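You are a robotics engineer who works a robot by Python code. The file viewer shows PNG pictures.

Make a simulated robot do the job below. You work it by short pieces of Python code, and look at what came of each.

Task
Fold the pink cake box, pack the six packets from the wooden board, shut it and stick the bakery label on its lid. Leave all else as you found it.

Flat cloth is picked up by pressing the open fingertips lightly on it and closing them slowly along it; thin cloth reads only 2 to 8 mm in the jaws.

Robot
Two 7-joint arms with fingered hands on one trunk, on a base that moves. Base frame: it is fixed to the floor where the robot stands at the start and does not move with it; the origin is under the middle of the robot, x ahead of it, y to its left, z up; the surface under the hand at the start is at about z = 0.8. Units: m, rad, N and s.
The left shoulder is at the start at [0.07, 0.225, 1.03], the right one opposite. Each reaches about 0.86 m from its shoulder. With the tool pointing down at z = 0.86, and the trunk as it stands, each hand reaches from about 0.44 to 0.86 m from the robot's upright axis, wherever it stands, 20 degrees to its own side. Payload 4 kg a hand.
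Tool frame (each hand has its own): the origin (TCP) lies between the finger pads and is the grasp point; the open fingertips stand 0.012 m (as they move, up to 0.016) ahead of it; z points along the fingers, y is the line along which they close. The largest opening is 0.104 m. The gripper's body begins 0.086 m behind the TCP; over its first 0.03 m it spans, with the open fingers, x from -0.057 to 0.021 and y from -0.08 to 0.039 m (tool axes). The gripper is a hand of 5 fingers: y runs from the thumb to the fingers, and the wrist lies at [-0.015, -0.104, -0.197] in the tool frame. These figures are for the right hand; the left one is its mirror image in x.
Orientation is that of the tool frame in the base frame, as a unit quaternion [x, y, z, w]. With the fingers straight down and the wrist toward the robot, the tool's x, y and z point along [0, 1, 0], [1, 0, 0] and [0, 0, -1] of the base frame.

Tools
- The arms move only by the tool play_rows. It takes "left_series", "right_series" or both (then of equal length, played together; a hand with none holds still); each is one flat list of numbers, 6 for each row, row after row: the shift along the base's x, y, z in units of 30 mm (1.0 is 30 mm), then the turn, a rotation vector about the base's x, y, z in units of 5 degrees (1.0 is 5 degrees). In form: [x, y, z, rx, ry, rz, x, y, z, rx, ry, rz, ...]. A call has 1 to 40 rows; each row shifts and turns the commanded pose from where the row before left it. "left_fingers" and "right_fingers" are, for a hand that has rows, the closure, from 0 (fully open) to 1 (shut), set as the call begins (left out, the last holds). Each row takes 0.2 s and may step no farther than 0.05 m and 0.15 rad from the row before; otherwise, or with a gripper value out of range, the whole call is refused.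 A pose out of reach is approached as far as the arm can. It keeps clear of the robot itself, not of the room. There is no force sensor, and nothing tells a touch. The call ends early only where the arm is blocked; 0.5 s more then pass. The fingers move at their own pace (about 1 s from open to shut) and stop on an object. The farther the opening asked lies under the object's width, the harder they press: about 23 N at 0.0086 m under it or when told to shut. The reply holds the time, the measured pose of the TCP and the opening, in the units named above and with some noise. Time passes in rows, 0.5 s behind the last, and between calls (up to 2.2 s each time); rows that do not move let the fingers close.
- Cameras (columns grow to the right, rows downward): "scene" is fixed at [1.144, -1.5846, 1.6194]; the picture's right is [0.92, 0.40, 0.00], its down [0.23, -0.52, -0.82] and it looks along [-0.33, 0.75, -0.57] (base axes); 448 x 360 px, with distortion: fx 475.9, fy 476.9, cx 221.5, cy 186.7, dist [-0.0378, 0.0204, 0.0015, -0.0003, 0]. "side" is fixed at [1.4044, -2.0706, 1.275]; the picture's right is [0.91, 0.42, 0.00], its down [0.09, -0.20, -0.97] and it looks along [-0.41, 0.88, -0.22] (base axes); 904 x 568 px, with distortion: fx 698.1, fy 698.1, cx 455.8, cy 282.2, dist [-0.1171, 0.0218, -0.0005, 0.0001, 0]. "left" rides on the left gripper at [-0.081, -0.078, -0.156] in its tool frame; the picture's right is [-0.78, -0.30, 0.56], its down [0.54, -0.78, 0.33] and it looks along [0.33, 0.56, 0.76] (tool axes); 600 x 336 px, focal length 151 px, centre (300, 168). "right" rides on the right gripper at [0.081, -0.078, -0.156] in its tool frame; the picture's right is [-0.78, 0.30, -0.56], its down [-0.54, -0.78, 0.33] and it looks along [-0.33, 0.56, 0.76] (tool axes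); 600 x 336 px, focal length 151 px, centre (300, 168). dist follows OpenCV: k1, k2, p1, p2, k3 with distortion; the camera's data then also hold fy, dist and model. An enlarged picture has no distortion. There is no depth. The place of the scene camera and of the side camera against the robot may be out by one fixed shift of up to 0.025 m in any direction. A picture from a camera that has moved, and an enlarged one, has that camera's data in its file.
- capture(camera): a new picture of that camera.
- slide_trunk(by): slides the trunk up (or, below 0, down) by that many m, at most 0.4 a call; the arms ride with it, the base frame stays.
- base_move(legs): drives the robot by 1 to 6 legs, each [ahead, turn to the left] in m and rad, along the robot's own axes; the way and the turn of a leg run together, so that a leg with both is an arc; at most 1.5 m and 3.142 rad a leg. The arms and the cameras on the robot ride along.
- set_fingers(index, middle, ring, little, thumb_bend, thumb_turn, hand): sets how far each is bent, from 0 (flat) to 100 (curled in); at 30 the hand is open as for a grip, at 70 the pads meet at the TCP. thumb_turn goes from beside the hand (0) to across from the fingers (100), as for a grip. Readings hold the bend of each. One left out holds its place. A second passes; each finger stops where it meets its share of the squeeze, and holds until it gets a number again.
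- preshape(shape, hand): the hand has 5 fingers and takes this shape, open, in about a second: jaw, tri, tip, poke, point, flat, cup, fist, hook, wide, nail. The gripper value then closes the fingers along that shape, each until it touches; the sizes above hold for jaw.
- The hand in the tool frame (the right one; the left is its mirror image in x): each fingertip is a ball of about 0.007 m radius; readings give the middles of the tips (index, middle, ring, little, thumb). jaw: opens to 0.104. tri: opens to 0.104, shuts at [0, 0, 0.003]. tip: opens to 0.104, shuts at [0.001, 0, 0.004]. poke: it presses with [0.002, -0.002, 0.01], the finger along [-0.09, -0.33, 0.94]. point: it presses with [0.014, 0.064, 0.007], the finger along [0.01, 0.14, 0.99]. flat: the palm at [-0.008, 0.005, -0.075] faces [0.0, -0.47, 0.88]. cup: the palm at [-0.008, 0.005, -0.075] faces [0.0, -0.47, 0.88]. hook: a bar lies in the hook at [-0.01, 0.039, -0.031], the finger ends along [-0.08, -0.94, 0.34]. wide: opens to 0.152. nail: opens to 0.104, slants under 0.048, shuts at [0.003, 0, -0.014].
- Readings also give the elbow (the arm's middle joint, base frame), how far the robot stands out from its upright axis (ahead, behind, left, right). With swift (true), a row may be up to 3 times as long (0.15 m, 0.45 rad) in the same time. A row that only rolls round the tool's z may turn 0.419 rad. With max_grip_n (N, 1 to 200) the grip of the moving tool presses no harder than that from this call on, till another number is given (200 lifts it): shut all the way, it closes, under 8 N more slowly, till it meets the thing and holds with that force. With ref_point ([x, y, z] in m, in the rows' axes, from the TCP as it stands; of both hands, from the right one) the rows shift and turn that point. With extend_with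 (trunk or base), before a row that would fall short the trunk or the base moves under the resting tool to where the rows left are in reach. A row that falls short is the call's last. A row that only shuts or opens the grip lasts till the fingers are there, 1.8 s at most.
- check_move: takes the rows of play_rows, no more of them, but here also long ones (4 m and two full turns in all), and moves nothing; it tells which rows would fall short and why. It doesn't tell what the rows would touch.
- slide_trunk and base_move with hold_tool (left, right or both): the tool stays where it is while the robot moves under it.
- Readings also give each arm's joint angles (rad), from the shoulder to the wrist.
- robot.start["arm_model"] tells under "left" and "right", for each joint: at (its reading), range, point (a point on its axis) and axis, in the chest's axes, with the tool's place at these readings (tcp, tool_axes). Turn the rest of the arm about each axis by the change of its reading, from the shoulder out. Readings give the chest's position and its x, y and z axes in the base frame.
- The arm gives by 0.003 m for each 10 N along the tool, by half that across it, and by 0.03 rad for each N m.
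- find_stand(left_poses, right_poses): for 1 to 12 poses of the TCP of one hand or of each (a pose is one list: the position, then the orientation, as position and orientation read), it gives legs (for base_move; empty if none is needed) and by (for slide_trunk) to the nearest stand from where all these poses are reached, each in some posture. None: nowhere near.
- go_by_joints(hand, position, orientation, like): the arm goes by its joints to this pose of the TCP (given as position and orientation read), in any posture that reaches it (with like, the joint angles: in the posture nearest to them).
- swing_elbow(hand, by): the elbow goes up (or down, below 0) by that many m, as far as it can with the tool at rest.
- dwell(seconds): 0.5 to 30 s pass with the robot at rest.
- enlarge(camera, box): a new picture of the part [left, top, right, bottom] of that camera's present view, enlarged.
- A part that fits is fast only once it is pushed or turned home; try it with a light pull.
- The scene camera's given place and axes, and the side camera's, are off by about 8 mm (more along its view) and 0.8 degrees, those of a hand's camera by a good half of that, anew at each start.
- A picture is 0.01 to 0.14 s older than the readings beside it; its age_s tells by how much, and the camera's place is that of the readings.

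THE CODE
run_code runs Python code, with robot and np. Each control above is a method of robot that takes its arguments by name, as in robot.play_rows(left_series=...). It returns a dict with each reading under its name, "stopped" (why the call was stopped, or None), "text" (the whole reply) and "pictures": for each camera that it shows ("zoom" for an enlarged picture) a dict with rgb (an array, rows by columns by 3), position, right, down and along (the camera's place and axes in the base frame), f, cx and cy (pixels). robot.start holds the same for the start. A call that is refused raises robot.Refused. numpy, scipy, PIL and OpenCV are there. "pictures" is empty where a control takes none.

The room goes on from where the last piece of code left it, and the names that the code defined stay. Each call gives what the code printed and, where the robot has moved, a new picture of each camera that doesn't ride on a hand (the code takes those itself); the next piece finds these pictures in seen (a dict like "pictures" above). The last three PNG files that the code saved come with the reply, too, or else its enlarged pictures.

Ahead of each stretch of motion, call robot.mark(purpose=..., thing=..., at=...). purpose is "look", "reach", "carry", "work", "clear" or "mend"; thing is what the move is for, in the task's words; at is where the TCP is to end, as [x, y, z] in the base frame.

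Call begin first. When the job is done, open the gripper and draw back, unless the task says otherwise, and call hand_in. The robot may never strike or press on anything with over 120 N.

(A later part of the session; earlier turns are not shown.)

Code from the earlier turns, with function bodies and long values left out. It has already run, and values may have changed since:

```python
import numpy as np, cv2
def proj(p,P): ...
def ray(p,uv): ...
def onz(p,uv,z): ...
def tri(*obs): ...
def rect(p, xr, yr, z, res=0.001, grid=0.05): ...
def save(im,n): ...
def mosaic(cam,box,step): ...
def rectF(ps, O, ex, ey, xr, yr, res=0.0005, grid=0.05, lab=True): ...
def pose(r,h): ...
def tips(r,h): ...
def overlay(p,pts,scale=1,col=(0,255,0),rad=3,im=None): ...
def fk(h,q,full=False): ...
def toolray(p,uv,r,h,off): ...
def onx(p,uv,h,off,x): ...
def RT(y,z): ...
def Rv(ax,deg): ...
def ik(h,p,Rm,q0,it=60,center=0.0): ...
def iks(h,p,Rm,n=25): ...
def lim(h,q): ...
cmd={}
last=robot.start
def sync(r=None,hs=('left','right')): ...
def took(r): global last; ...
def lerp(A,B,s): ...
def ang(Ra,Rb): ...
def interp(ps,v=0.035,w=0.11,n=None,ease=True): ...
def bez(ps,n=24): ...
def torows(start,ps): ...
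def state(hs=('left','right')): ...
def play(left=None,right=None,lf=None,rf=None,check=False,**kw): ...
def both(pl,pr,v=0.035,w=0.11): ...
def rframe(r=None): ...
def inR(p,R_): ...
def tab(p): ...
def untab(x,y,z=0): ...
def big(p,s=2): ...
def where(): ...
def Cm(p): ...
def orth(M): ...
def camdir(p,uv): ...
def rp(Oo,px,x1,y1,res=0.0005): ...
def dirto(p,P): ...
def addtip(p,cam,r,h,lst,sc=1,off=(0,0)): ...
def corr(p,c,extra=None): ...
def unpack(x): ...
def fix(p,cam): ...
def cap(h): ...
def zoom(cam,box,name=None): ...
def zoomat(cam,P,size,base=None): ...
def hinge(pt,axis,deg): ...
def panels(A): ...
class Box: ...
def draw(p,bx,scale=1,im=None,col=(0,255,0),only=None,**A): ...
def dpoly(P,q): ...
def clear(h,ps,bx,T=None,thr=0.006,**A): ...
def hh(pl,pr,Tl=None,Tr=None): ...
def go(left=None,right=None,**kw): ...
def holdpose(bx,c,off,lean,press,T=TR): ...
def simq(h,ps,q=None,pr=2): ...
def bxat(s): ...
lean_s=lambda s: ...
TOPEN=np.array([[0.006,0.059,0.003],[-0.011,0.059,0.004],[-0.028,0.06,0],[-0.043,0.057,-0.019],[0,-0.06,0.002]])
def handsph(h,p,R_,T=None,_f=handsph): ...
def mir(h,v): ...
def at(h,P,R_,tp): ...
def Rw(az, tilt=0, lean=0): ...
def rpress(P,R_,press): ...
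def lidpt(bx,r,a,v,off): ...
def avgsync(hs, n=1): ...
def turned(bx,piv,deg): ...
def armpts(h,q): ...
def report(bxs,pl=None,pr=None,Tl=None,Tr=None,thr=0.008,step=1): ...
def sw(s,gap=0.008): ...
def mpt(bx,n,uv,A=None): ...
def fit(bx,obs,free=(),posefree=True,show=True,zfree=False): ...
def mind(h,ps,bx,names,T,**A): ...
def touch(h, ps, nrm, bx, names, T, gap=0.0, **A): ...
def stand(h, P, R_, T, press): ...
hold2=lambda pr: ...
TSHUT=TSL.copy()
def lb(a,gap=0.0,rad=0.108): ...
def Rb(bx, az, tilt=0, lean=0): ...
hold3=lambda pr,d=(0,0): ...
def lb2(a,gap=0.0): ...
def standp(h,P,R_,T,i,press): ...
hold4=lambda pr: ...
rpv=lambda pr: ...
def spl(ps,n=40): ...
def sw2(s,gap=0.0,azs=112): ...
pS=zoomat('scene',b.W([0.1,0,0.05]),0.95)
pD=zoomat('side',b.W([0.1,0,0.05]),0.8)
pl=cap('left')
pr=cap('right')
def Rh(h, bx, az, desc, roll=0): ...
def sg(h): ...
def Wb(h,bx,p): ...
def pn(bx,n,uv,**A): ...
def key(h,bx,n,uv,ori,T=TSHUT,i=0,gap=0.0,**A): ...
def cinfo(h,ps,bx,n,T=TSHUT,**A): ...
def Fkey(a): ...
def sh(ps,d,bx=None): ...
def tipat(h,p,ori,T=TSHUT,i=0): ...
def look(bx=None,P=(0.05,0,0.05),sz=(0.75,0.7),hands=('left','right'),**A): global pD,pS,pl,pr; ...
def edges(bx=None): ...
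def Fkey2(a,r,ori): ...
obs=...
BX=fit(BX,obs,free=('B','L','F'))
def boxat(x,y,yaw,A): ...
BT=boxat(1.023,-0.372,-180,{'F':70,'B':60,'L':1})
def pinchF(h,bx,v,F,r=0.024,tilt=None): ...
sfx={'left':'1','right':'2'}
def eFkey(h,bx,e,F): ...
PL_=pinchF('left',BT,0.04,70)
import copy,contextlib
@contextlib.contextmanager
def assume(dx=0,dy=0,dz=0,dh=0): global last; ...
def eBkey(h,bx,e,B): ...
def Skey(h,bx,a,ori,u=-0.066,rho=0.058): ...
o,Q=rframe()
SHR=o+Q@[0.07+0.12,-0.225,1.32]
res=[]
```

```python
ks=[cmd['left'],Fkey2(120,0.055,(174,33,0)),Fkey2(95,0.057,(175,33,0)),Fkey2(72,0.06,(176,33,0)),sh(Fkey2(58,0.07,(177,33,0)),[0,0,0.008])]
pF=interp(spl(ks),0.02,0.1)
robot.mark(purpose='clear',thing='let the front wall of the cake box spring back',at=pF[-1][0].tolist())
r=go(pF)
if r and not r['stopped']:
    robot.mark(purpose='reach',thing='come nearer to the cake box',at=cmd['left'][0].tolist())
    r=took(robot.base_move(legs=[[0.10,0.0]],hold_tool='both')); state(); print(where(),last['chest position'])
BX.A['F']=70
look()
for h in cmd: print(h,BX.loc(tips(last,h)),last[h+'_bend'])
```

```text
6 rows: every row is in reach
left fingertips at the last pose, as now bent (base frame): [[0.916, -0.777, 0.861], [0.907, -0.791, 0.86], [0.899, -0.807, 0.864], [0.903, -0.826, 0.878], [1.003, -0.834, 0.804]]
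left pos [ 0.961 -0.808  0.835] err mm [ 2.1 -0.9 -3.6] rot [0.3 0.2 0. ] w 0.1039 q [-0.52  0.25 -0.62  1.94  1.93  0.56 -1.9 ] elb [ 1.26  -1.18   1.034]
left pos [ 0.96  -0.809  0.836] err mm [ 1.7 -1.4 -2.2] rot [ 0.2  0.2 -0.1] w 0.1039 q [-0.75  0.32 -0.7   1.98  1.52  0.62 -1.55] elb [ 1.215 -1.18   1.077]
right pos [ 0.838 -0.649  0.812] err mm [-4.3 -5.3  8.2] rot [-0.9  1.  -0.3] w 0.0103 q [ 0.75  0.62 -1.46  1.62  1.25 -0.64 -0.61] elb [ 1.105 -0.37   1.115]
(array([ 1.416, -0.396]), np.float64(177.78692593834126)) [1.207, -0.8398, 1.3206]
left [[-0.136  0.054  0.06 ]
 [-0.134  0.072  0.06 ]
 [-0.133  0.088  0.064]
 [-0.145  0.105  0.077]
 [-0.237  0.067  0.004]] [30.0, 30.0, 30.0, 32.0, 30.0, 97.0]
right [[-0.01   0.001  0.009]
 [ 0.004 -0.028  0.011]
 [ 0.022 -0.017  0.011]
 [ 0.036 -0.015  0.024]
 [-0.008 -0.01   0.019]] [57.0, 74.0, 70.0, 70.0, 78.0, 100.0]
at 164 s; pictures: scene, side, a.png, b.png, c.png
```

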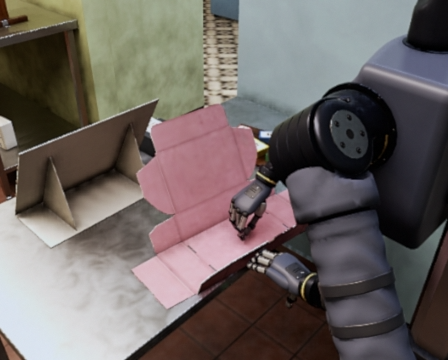

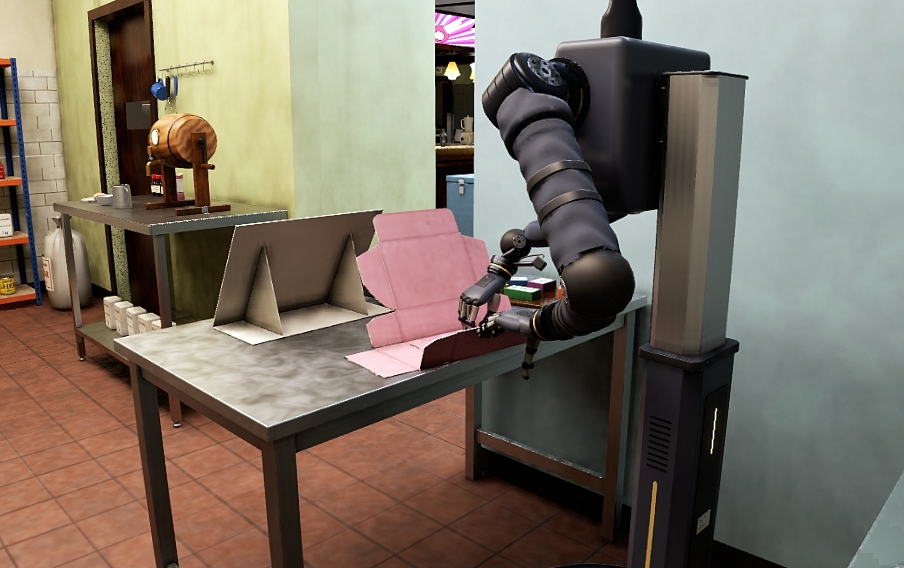

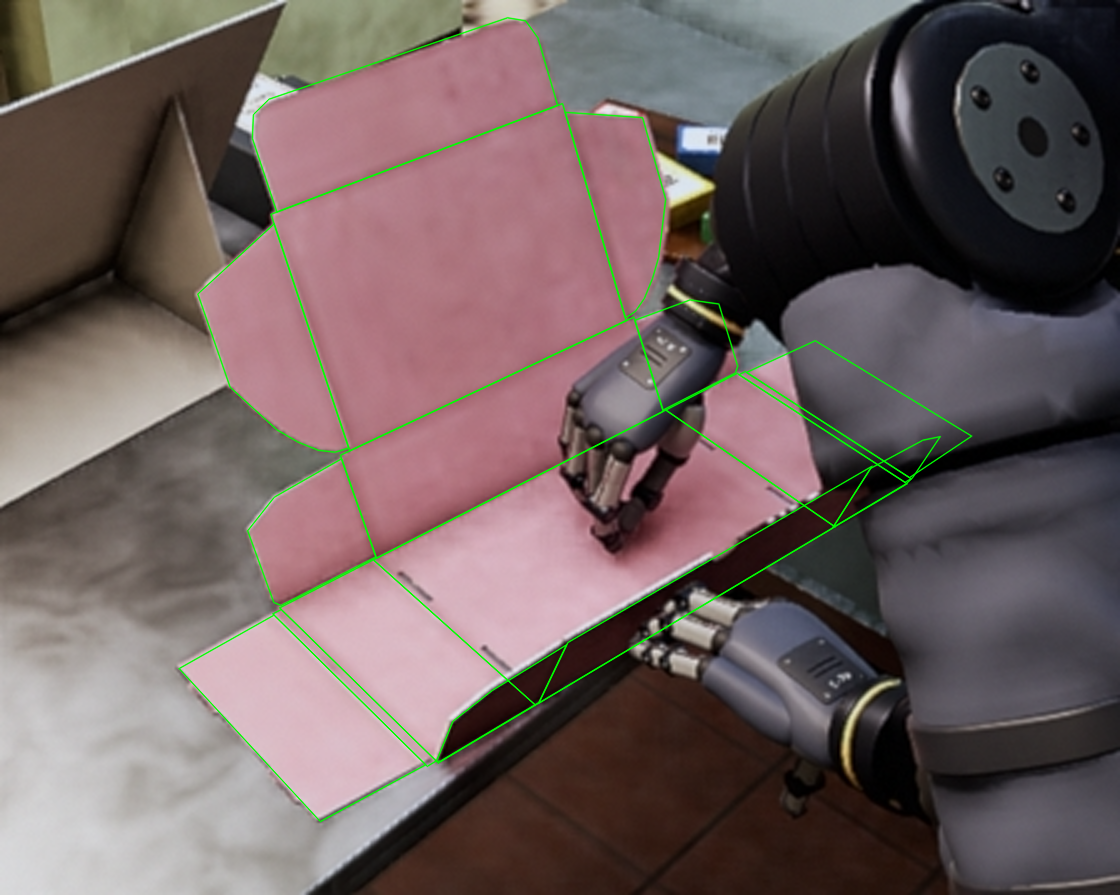

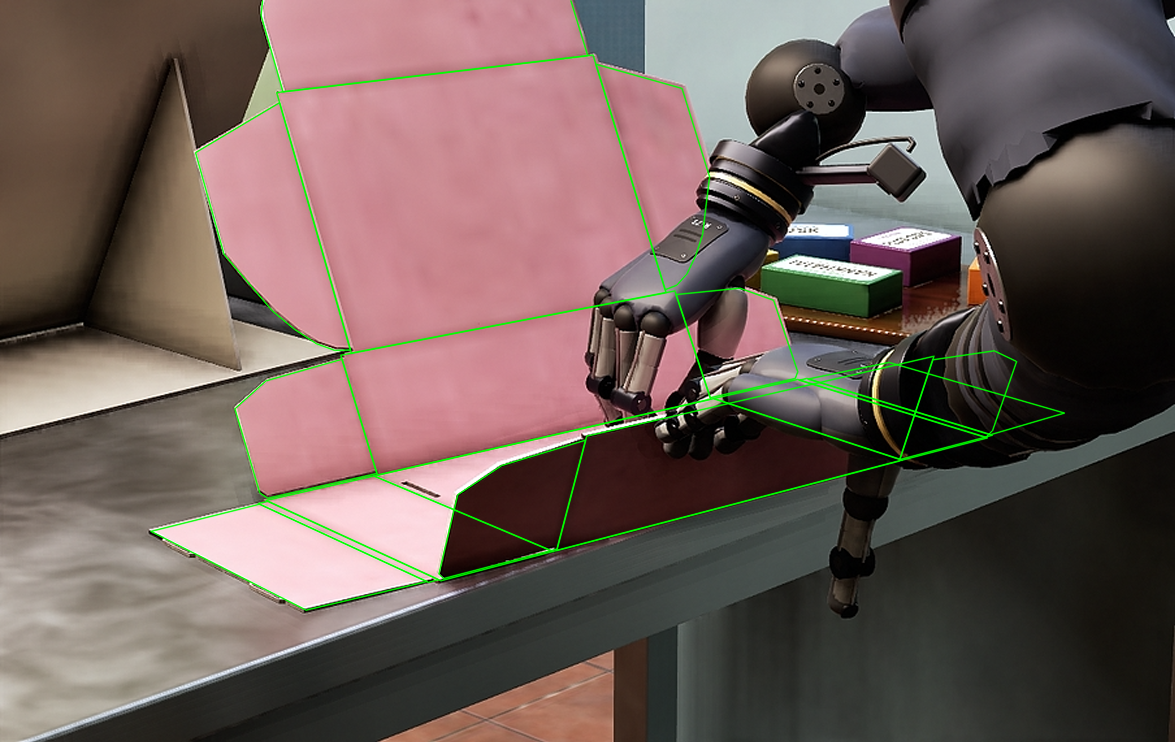

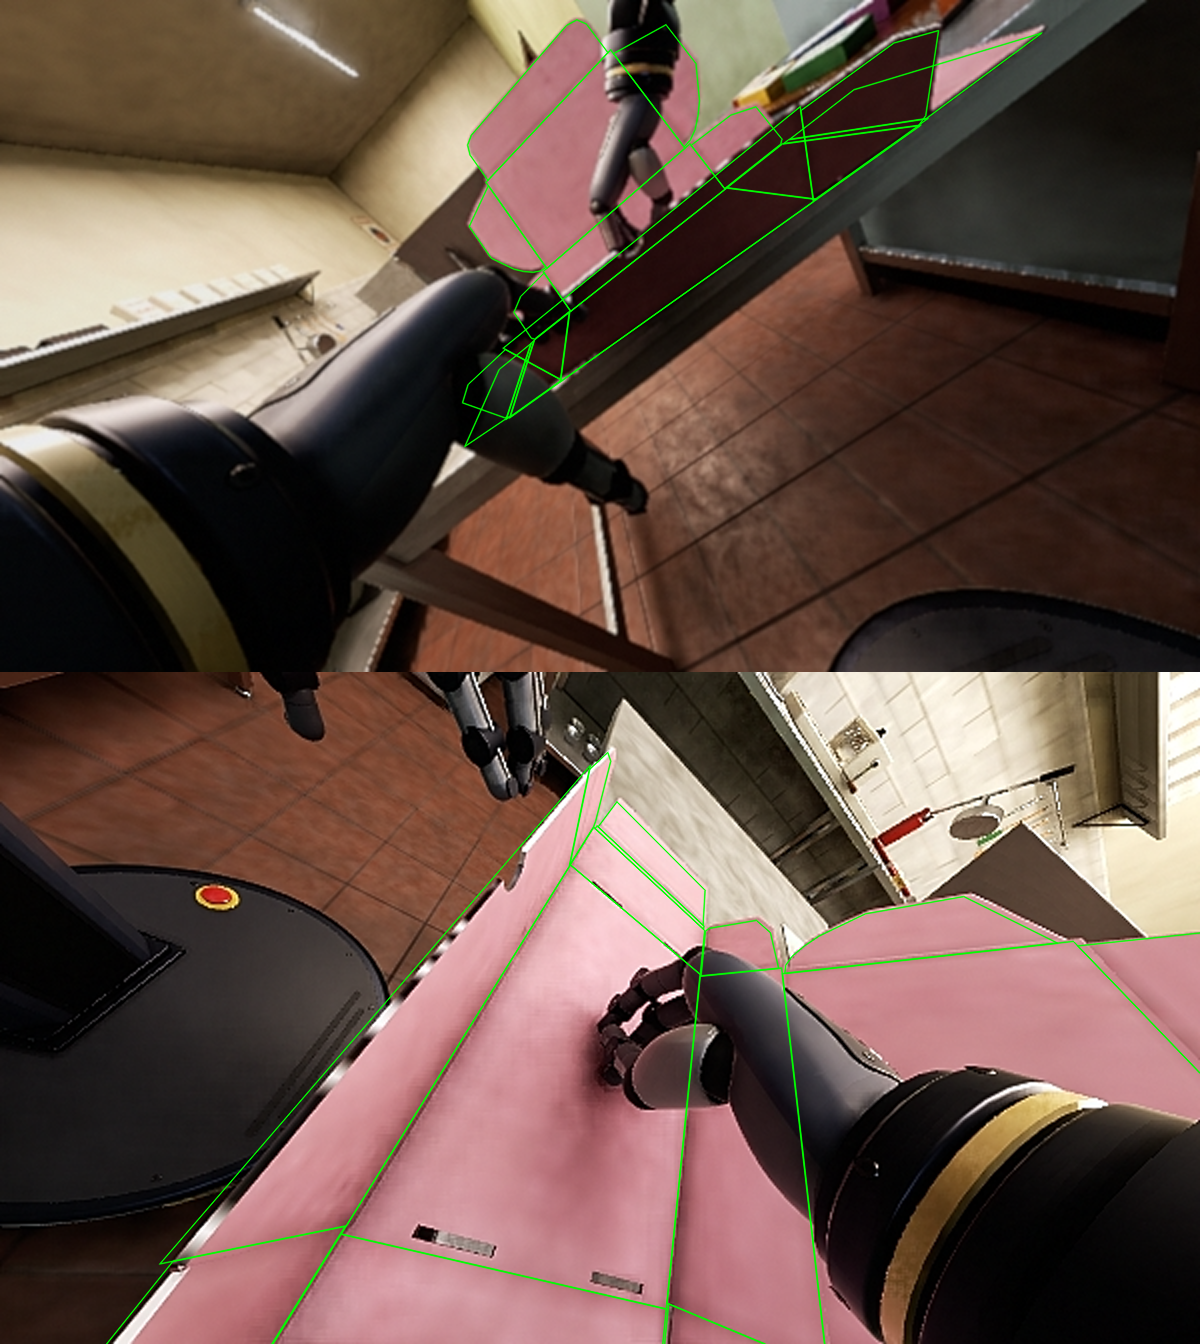

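```python
BX.A['F']=71; BT.A['F']=71
def Tc(c): return TOPEN+(TSHUT-TOPEN)*c+np.array([0,0,0.016*c*(1-c)])
PLa=pinchF('left',BX,0.04,71); PLb=pinchF('left',BT,0.04,71)
L0=cmd['left']; R0=cmd['right']
zt=PLa[1][:,2]
pl1=bez([L0,sh(L0,[0.0,-0.005,0.05]),(PLa[0]-zt*0.075+[0,0,0.015],PLa[1]),(PLa[0]-zt*0.04,PLa[1]),PLa])
kF0=eFkey('right',BT,0,71)[0]; RW=sh(kF0,[-0.035,-0.005,0.01],BT)
pr1=bez([R0,sh(R0,[0,0,0.13]),sh(lerp(R0,RW,0.6),[0.01,-0.02,0.15]),sh(RW,[-0.02,0,0.11]),RW])
a,b=both(pl1,pr1,0.03,0.11)
for i,(x,y) in enumerate(zip(a,b)):
    print(i,clear('left',x,BX,Tc(min(0.35,0.1*i)),0.012),clear('right',y,BX,Tc(0.9),0.02),hh(x,y,Tc(0.3),TSHUT))
print(clear('left',PLa,BX,Tc(0.88),0.012))
play(a+[PLb],b,check=True);
```

```text
0 {} {'base:f3tip': 20, 'base:thtip': 6, 'base:f1tip': 4, 'base:f2tip': 6, 'base:f0tip': 2, 'table:f0tip': 5} (126, 'f0tip', 'f0')
1 {} {} (126, 'f0tip', 'f0')
2 {} {} (124, 'f0tip', 'f0')
3 {} {} (121, 'f0tip', 'f0')
4 {} {} (120, 'f0tip', 'f0')
5 {} {} (123, 'f0', 'f0')
6 {} {} (129, 'f0', 'f0')
7 {} {} (129, 'cam', 'cam')
8 {} {} (129, 'cam', 'cam')
9 {} {} (131, 'cam', 'f0')
10 {} {} (126, 'cam', 'f0')
11 {} {} (126, 'cam', 'f0')
12 {} {} (128, 'cam', 'f0')
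13 {} {} (130, 'cam', 'f0')
14 {} {} (131, 'cam', 'f0')
{'F:f3tip': 1, 'F:thtip': -2, 'F:f1tip': 2, 'F:th': 4, 'F:f2tip': 3, 'F:f0': 4, 'F:f3': 6, 'F:f0tip': 2}
16 rows: every row is in reach
left fingertips at the last pose, as now bent (base frame): [[0.873, -0.735, 0.843], [0.866, -0.751, 0.842], [0.861, -0.767, 0.846], [0.867, -0.785, 0.861], [0.971, -0.776, 0.794]]
right fingertips at the last pose, as now bent (base frame): [[1.046, -0.578, 0.843], [1.061, -0.558, 0.834], [1.056, -0.542, 0.839], [1.058, -0.527, 0.85], [1.065, -0.571, 0.836]]
at 165 s; pictures: scene, side
```

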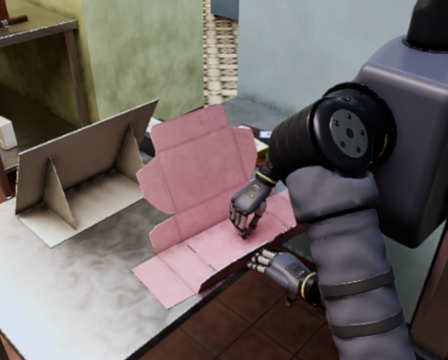

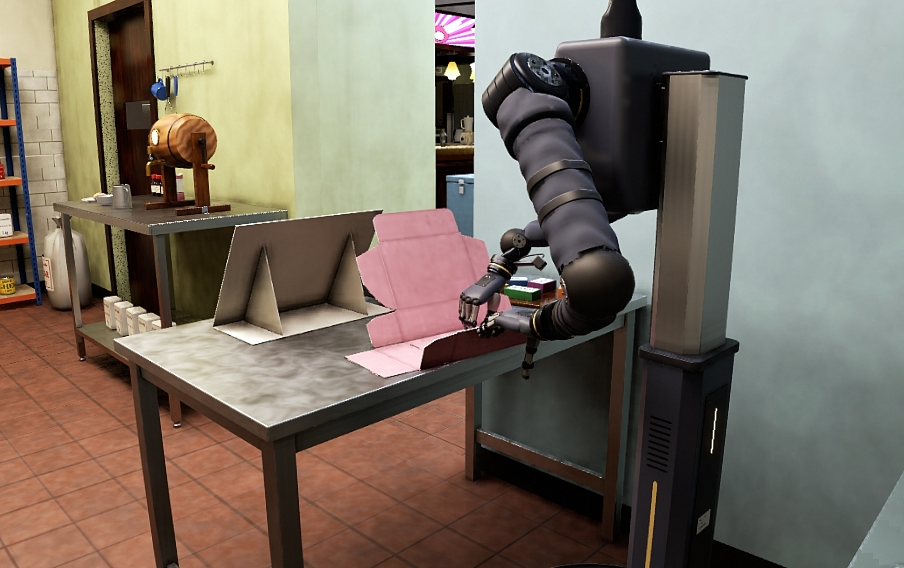

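```python
robot.mark(purpose='reach',thing='front wall of the cake box',at=PLa[0].tolist())
r=go(a,b,lf=0.35,rf=0.85)
if r and not r['stopped']:
    r=play([PLa],lf=1.0,max_grip_n=20)
    print(last['left_bend'],last['left_fingertips'])
    if not r['stopped'] and last['left_gripper_width']<0.008:
        robot.mark(purpose='work',thing='square the cake box to the table edge',at=PLb[0].tolist())
        r=go(interp([PLa,PLb],0.008,0.03))
        BX=Box(BT.o,BT.yaw,BT.A)
look()
for h in cmd: print(h,BX.loc(tips(last,h)),last[h+'_bend'])
```

```text
15 rows: every row is in reach
left fingertips at the last pose, as now bent (base frame): [[0.844, -0.719, 0.843], [0.835, -0.733, 0.842], [0.829, -0.749, 0.846], [0.832, -0.767, 0.861], [0.937, -0.772, 0.794]]
right fingertips at the last pose, as now bent (base frame): [[1.046, -0.578, 0.843], [1.061, -0.558, 0.834], [1.056, -0.542, 0.839], [1.058, -0.527, 0.85], [1.065, -0.571, 0.836]]
left pos [ 0.89  -0.751  0.821] err mm [ 3.8 -4.8 -3.6] rot [-0.   0.3  0.2] w 0.0684 q [-0.45  0.22 -0.77  1.89  1.96  0.75 -1.89] elb [ 1.156 -1.125  1.019]
right pos [ 1.064 -0.57   0.836] err mm [-5.5 -7.1  7.6] rot [ 0.3  1.1 -0.3] w 0.017 q [-0.76  1.   -0.59  2.04 -1.88 -0.46  2.28] elb [ 1.431 -0.392  1.174]
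left pos [ 0.891 -0.751  0.82 ] err mm [ 4.2 -4.7 -3.8] rot [-0.2  0.3  0.1] w 0.0032 q [-0.45  0.22 -0.77  1.89  1.96  0.75 -1.9 ] elb [ 1.156 -1.125  1.019]
[70.0, 70.0, 71.0, 45.0, 72.0, 100.0] [[-0.0046, 0.008, 0.0028], [0.0111, 0.0066, 0.0029], [0.0268, 0.0047, 0.0], [0.0425, 0.0413, -0.0121], [-0.0017, -0.0041, 0.0019]]
6 rows: every row is in reach
left fingertips at the last pose, as now bent (base frame): [[0.915, -0.751, 0.821], [0.91, -0.766, 0.821], [0.908, -0.782, 0.823], [0.876, -0.788, 0.849], [0.924, -0.758, 0.817]]
left pos [ 0.921 -0.759  0.822] err mm [ 3.2 -3.3 -2.7] rot [-0.1  0.3 -0.1] w 0.0016 q [-0.5   0.19 -0.84  1.87  1.8   0.92 -1.74] elb [ 1.179 -1.118  1.027]
left [[-0.089  0.035  0.021]
 [-0.09   0.053  0.02 ]
 [-0.093  0.069  0.022]
 [-0.065  0.085  0.049]
 [-0.1    0.041  0.016]] [70.0, 70.0, 71.0, 45.0, 71.0, 100.0]
right [[-0.158 -0.171  0.037]
 [-0.15  -0.185  0.037]
 [-0.145 -0.2    0.041]
 [-0.14  -0.215  0.053]
 [-0.18  -0.19   0.025]] [64.0, 64.0, 64.0, 64.0, 63.0, 100.0]
at 174 s; pictures: scene, side, a.png, b.png, c.png
```

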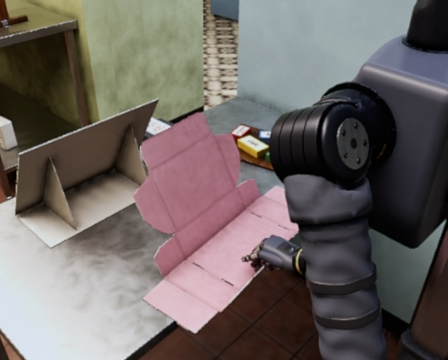

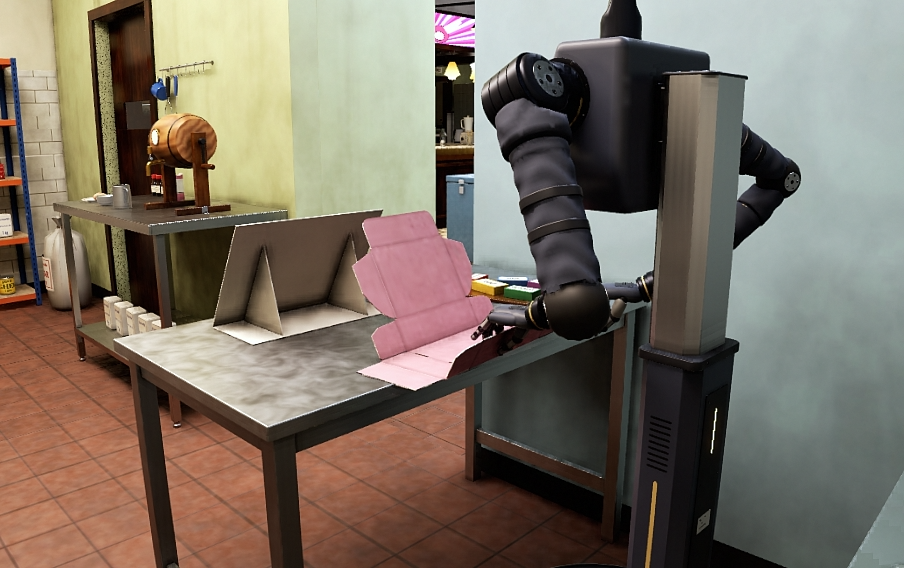

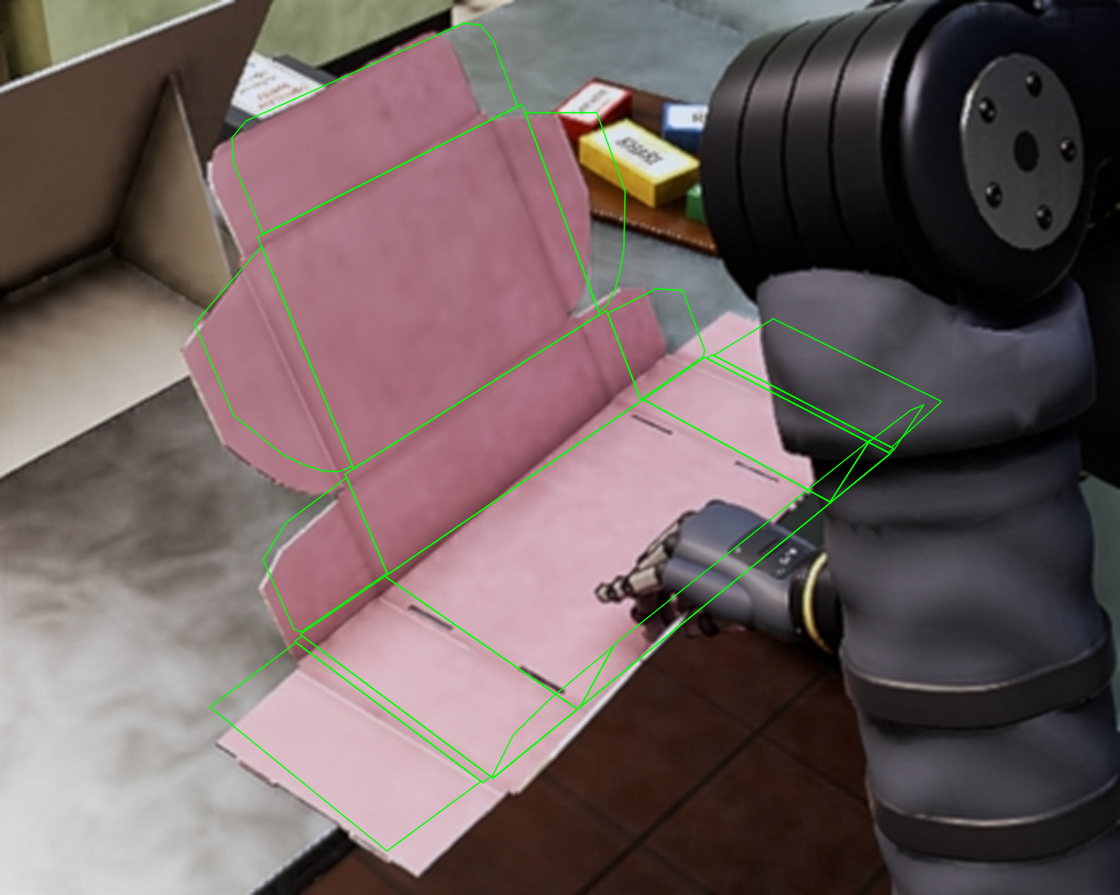

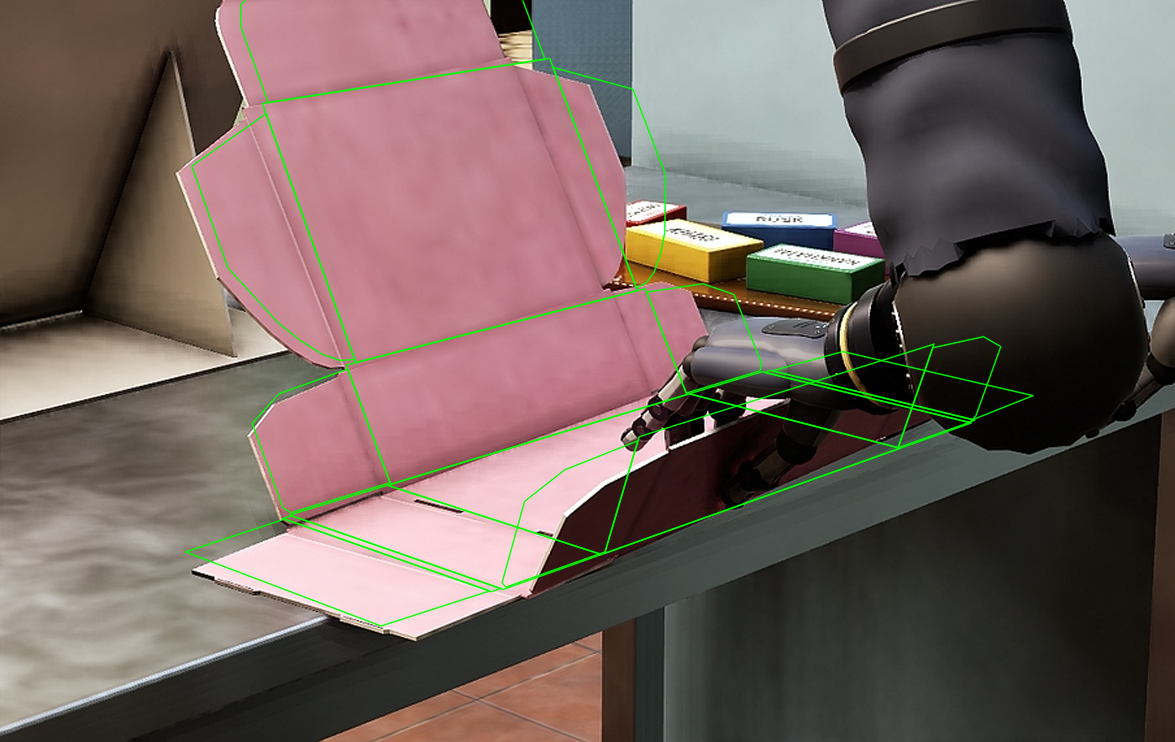

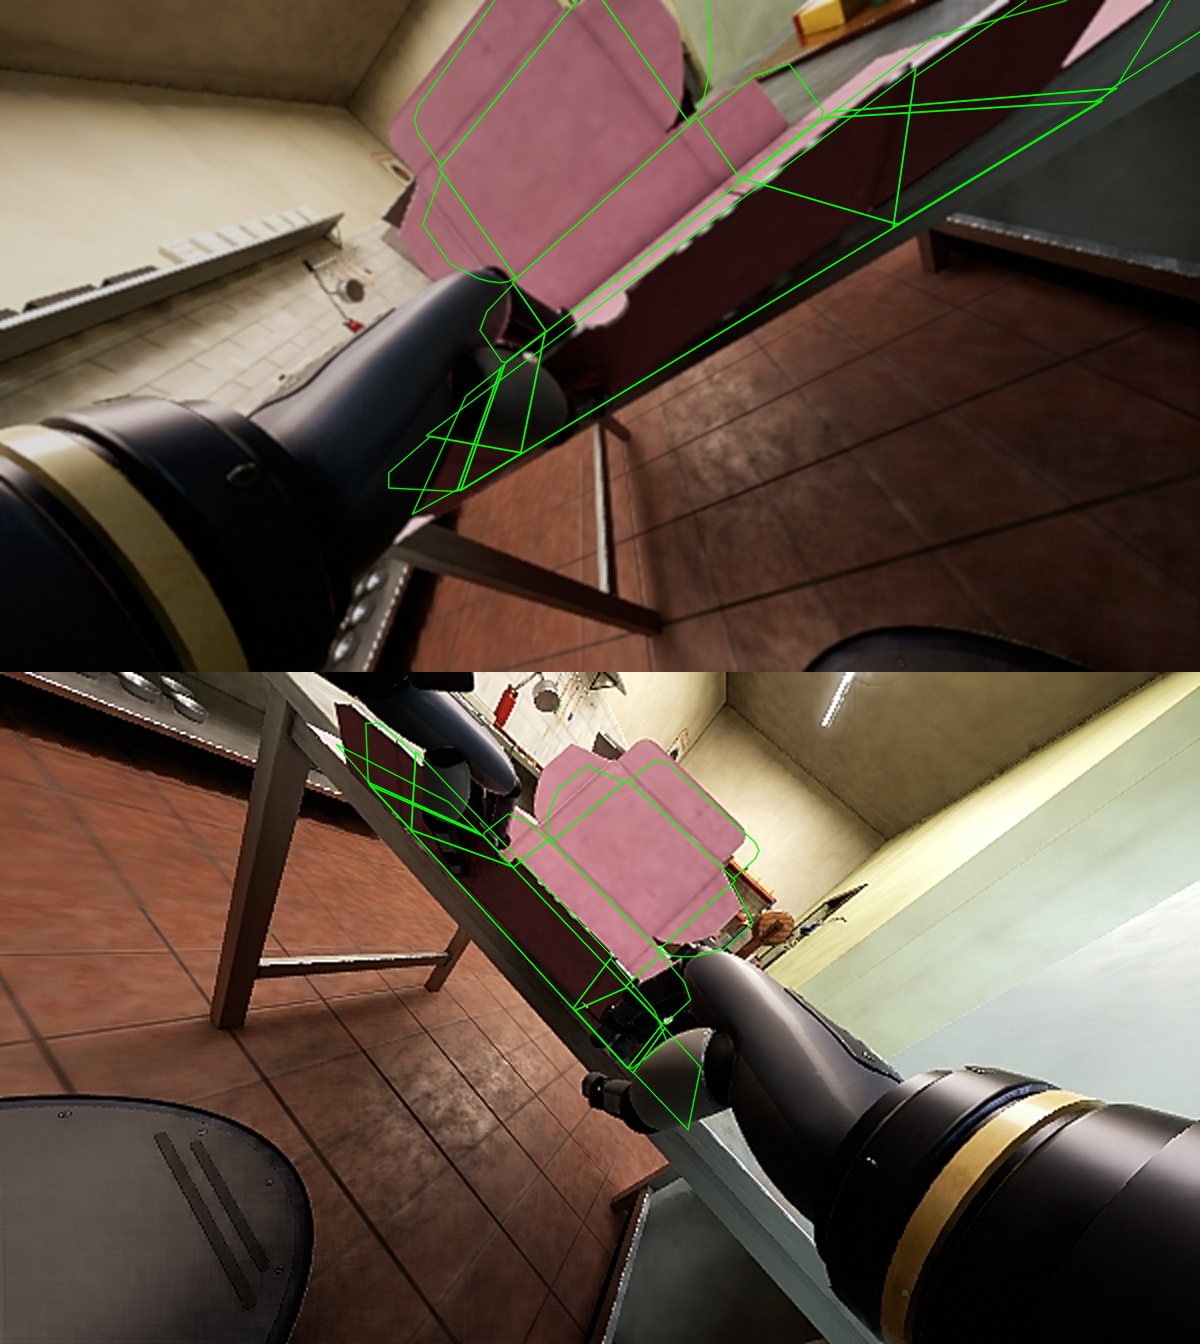

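```python
obs=[(pS,2.5,(215,744),'I1',(.078,.285)),(pS,2.5,(418,876),'I1',(-.078,.285)),(pS,2.5,(181,350),'W1',(.294,.188)),(pS,2.5,(259,587),'eB1',(.1405,.209)),(pS,2.5,(431,617),'base',(.0446,.1266)),(pS,2.5,(542,679),'base',(-.0446,.1266)),(pS,2.5,(652,424),'base',(.0446,-.1266)),(pS,2.5,(757,471),'base',(-.0446,-.1266)),(pS,2.5,(727,311),'I2',(.078,-.285)),(pS,2.5,(555,114),'W2',(.294,-.188)),
(pD,1.3,(191,573),'I1',(.078,.285)),(pD,1.3,(415,639),'I1',(-.078,.285)),(pD,1.3,(176,174),'W1',(.294,.188)),(pD,1.3,(248,433),'eB1',(.1405,.209)),(pD,1.3,(564,515),'eF1',(-.1405,.209)),(pD,1.3,(668,449),'F',(-.1595,.13))]
BX=fit(BX,obs,free=('B','L','F')); edges()
sync()
print(BX.loc(tips(last,'left')))
save(draw(pS,BX,2.5),'a'); save(draw(pD,BX,1.3),'b'); save(np.vstack([draw(pl,BX,2),draw(pr,BX,2)]),'c')
```

```text
box [ 1.019 -0.38 ] yaw -174.3 {'B': 61.7, 'L': 0.3, 'F': 63.3} res [1.7 1.  0.7 0.6 0.4 0.7 0.6 1.4 0.7 0.8 2.  0.7 1.  1.3 0.8 0.6]
table edge u: [(-0.285, np.float64(-0.077)), (-0.2, np.float64(-0.069)), (-0.13, np.float64(-0.062)), (0, np.float64(-0.049)), (0.13, np.float64(-0.036)), (0.2, np.float64(-0.029)), (0.285, np.float64(-0.02))]
[[-0.089  0.036  0.021]
 [-0.089  0.054  0.02 ]
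 [-0.09   0.07   0.022]
 [-0.061  0.083  0.049]
 [-0.1    0.042  0.016]]
at 174 s; pictures: a.png, b.png, c.png
```

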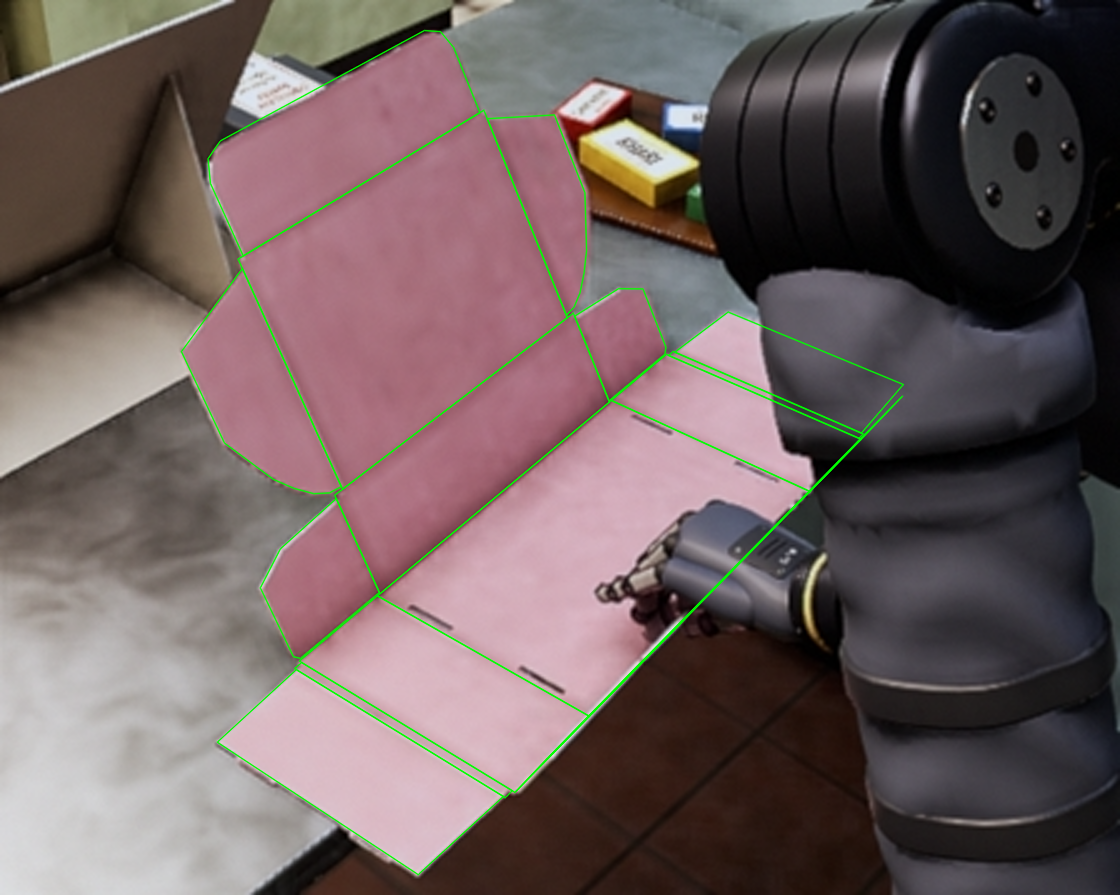

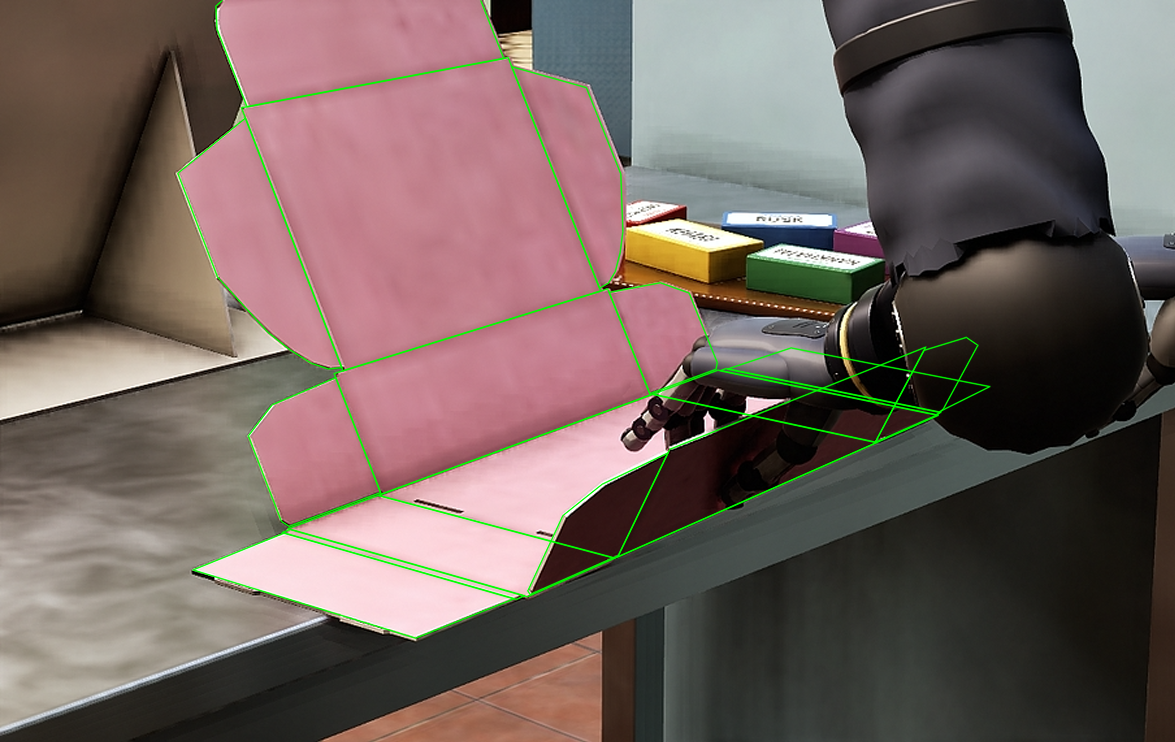

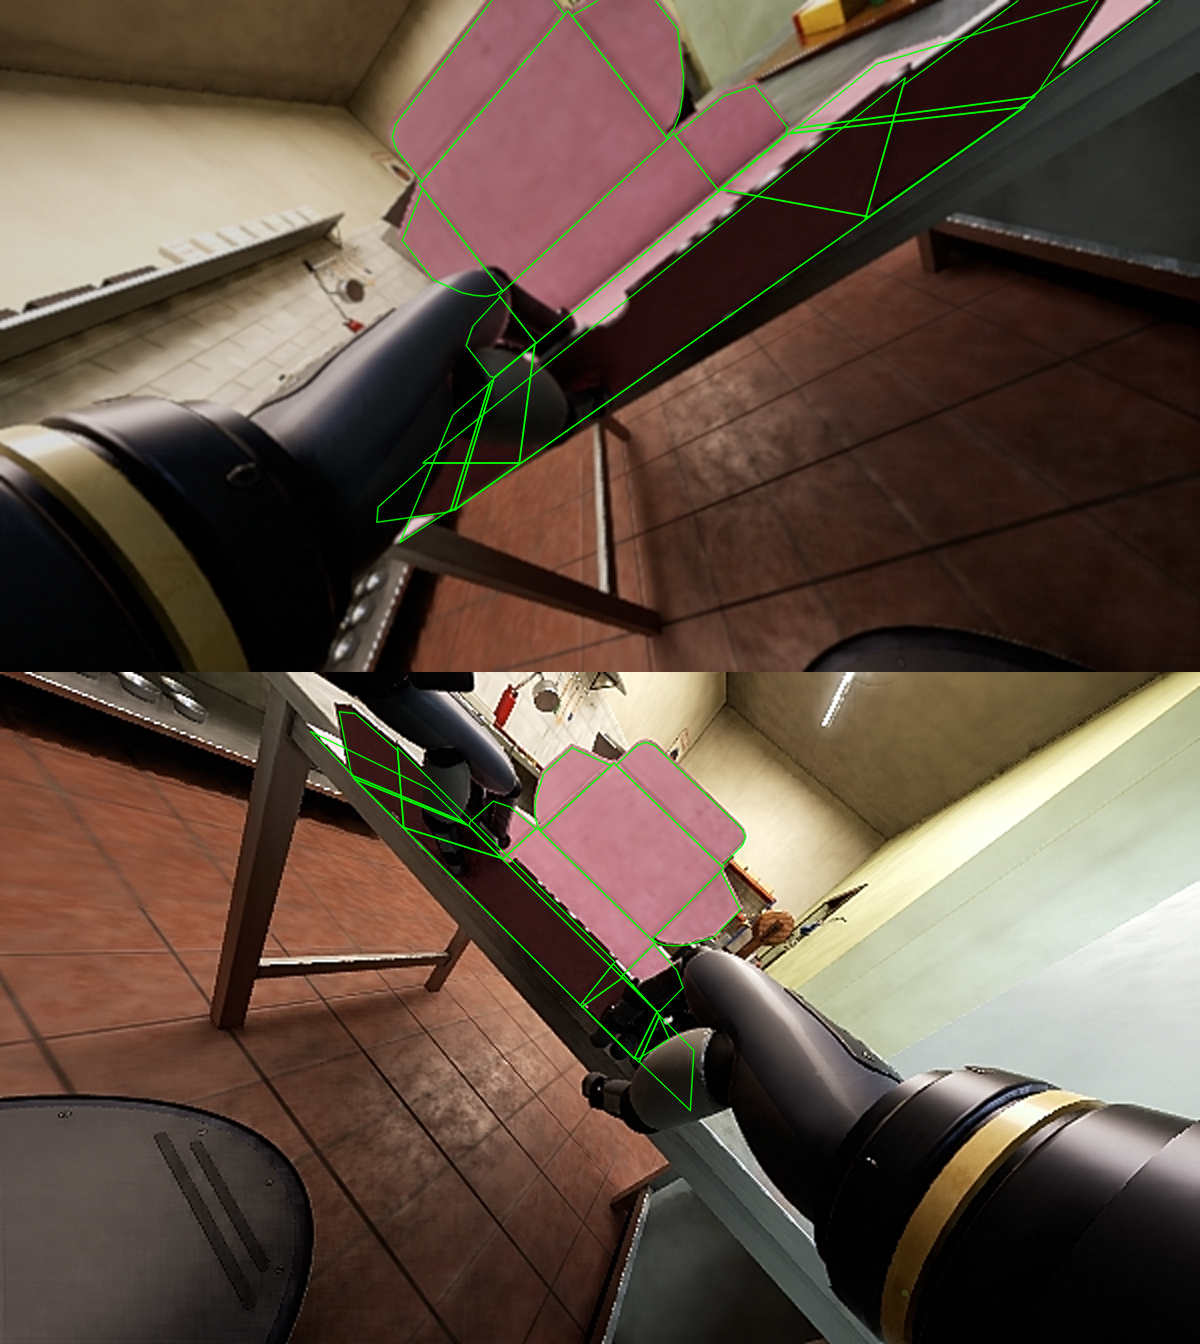

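```python
L0=cmd['left']; dyaw=-(BX.yaw+19.2+180)-0.5
Rz=Rv([0,0,1],dyaw); L1=(L0[0]+untab(0.002,0),Rz@L0[1])
bn=turned(BX,BX.loc(L0[0])*[1,1,0],dyaw+0.5); bn.o=bn.o+untab(0.002,0); bn.A['F']=71; print(tab(bn.o),bn.yaw+19.2)
HL=stand('left',bn.W([0.0,0.025,0]),Rh('left',bn,105,62,0),TSHUT,0.007); HLu=sh(HL,[0,0,0.03])
zt=L1[1][:,2]; L2=(L1[0]-zt*0.045+[0,0,0.03],L1[1])
p2=[L1]+interp([L1,L2],0.025)
p3=interp(bez([L2,sh(lerp(L2,HLu,0.15),[-0.01,0,0.05],bn),sh(lerp(L2,HLu,0.8),[0,0,0.06],bn),HLu]),0.025,0.12)
for i,x in enumerate(p2+p3): print(i,clear('left',x,bn,Tc(0.6 if i<len(p2)+2 else 0.85),0.012),hh(x,cmd['right'],Tc(0.6),TSHUT))
play([L1]+p2+p3+[HL],check=True);
```

```text
[ 1.025 -0.37 ] -180.0
0 {'F:f0': 9, 'F:f0tip': 11} (130, 'cam', 'cam')
1 {'F:f0': 10, 'F:f0tip': 11} (129, 'cam', 'cam')
2 {} (128, 'cam', 'cam')
3 {} (132, 'cam', 'cam')
4 {} (134, 'cam', 'cam')
5 {} (144, 'cam', 'cam')
6 {} (161, 'cam', 'cam')
7 {} (178, 'cam', 'cam')
8 {} (194, 'cam', 'cam')
9 {} (208, 'f0tip', 'f1')
10 {} (207, 'f0tip', 'f1')
11 {} (208, 'f0tip', 'f1')
12 {} (209, 'f0tip', 'f1')
13 {} (210, 'f0', 'f1')
14 {} (212, 'f0', 'f1')
15 {} (213, 'f0', 'f1')
16 {} (214, 'f0', 'f1')
19 rows: left hand would fall short: row 12, 13, 14, 15, 16, 18 (row 12: joint 5 at its end (1 is at the shoulder); short by 0.005 m and 0.052 rad; another posture of the arm reaches the last pose; with extend_with the robot looks for a place from which the rows are in reach)
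left fingertips at the last pose, as now bent (base frame): [[0.846, -0.704, 0.803], [0.829, -0.705, 0.803], [0.813, -0.705, 0.806], [0.799, -0.668, 0.818], [0.84, -0.717, 0.804]]
at 174 s; pictures: scene, side
```

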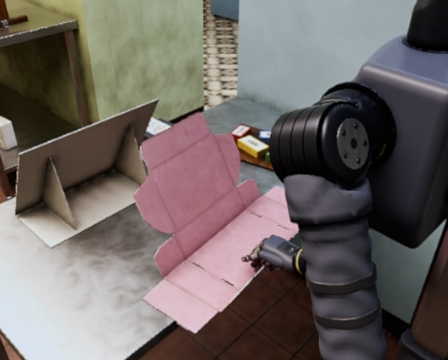

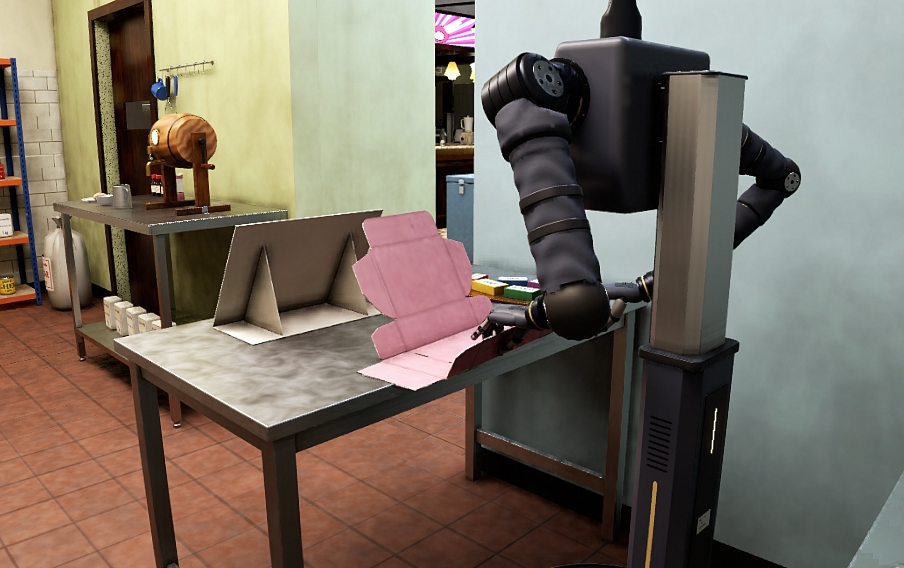

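```python
def hdir(h):
    o,Q=rframe(); pts=fk(h,np.array(last[h+'_joint angles']),True)[2]; d=BX.R.T@Q@(pts[3]-pts[5]); return np.degrees(np.arctan2(sg(h)*d[1],d[0])).round(),np.degrees(np.arcsin(d[2]/np.linalg.norm(d))).round()
print('forearm az,desc',hdir('left'),hdir('right'))
def chk(left=None,right=None):
    P={'left':left,'right':right}; hs=[h for h in P if P[h]]; n=max(len(P[h]) for h in hs)
    for h in hs: P[h]=list(P[h])+[P[h][-1]]*(n-len(P[h]))
    idx=np.unique(np.linspace(0,n-1,min(n,40)).round().astype(int))
    t=robot.check_move(**{h+'_series':torows(cmd[h],[P[h][i] for i in idx]) for h in hs})['text']; return t.split('\n')[0][:260]
for az,de in ((135,25),(130,18),(125,12),(120,20),(135,12),(120,5)):
    Lm=(bn.W([-0.06,0.035,0.115]),Rh('left',bn,az,de,0))
    p3=interp(spl([L2,Lm,(bn.W([-0.015,0.027,0.085]),Rh('left',bn,108,48,0)),HLu]),0.025,0.12)
    print(az,de,len(p3),chk([L1]+p2+p3+[HL]),[clear('left',x,bn,TSHUT,0.012) for x in p3 if clear('left',x,bn,TSHUT,0.012)])
```

```text
forearm az,desc (np.float64(121.0), np.float64(13.0)) (np.float64(132.0), np.float64(43.0))
135 25 15 every row is in reach []
130 18 16 every row is in reach []
125 12 17 every row is in reach []
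120 20 16 every row is in reach []
135 12 17 every row is in reach []
120 5 19 every row is in reach []
at 174 s; pictures: scene, side
```

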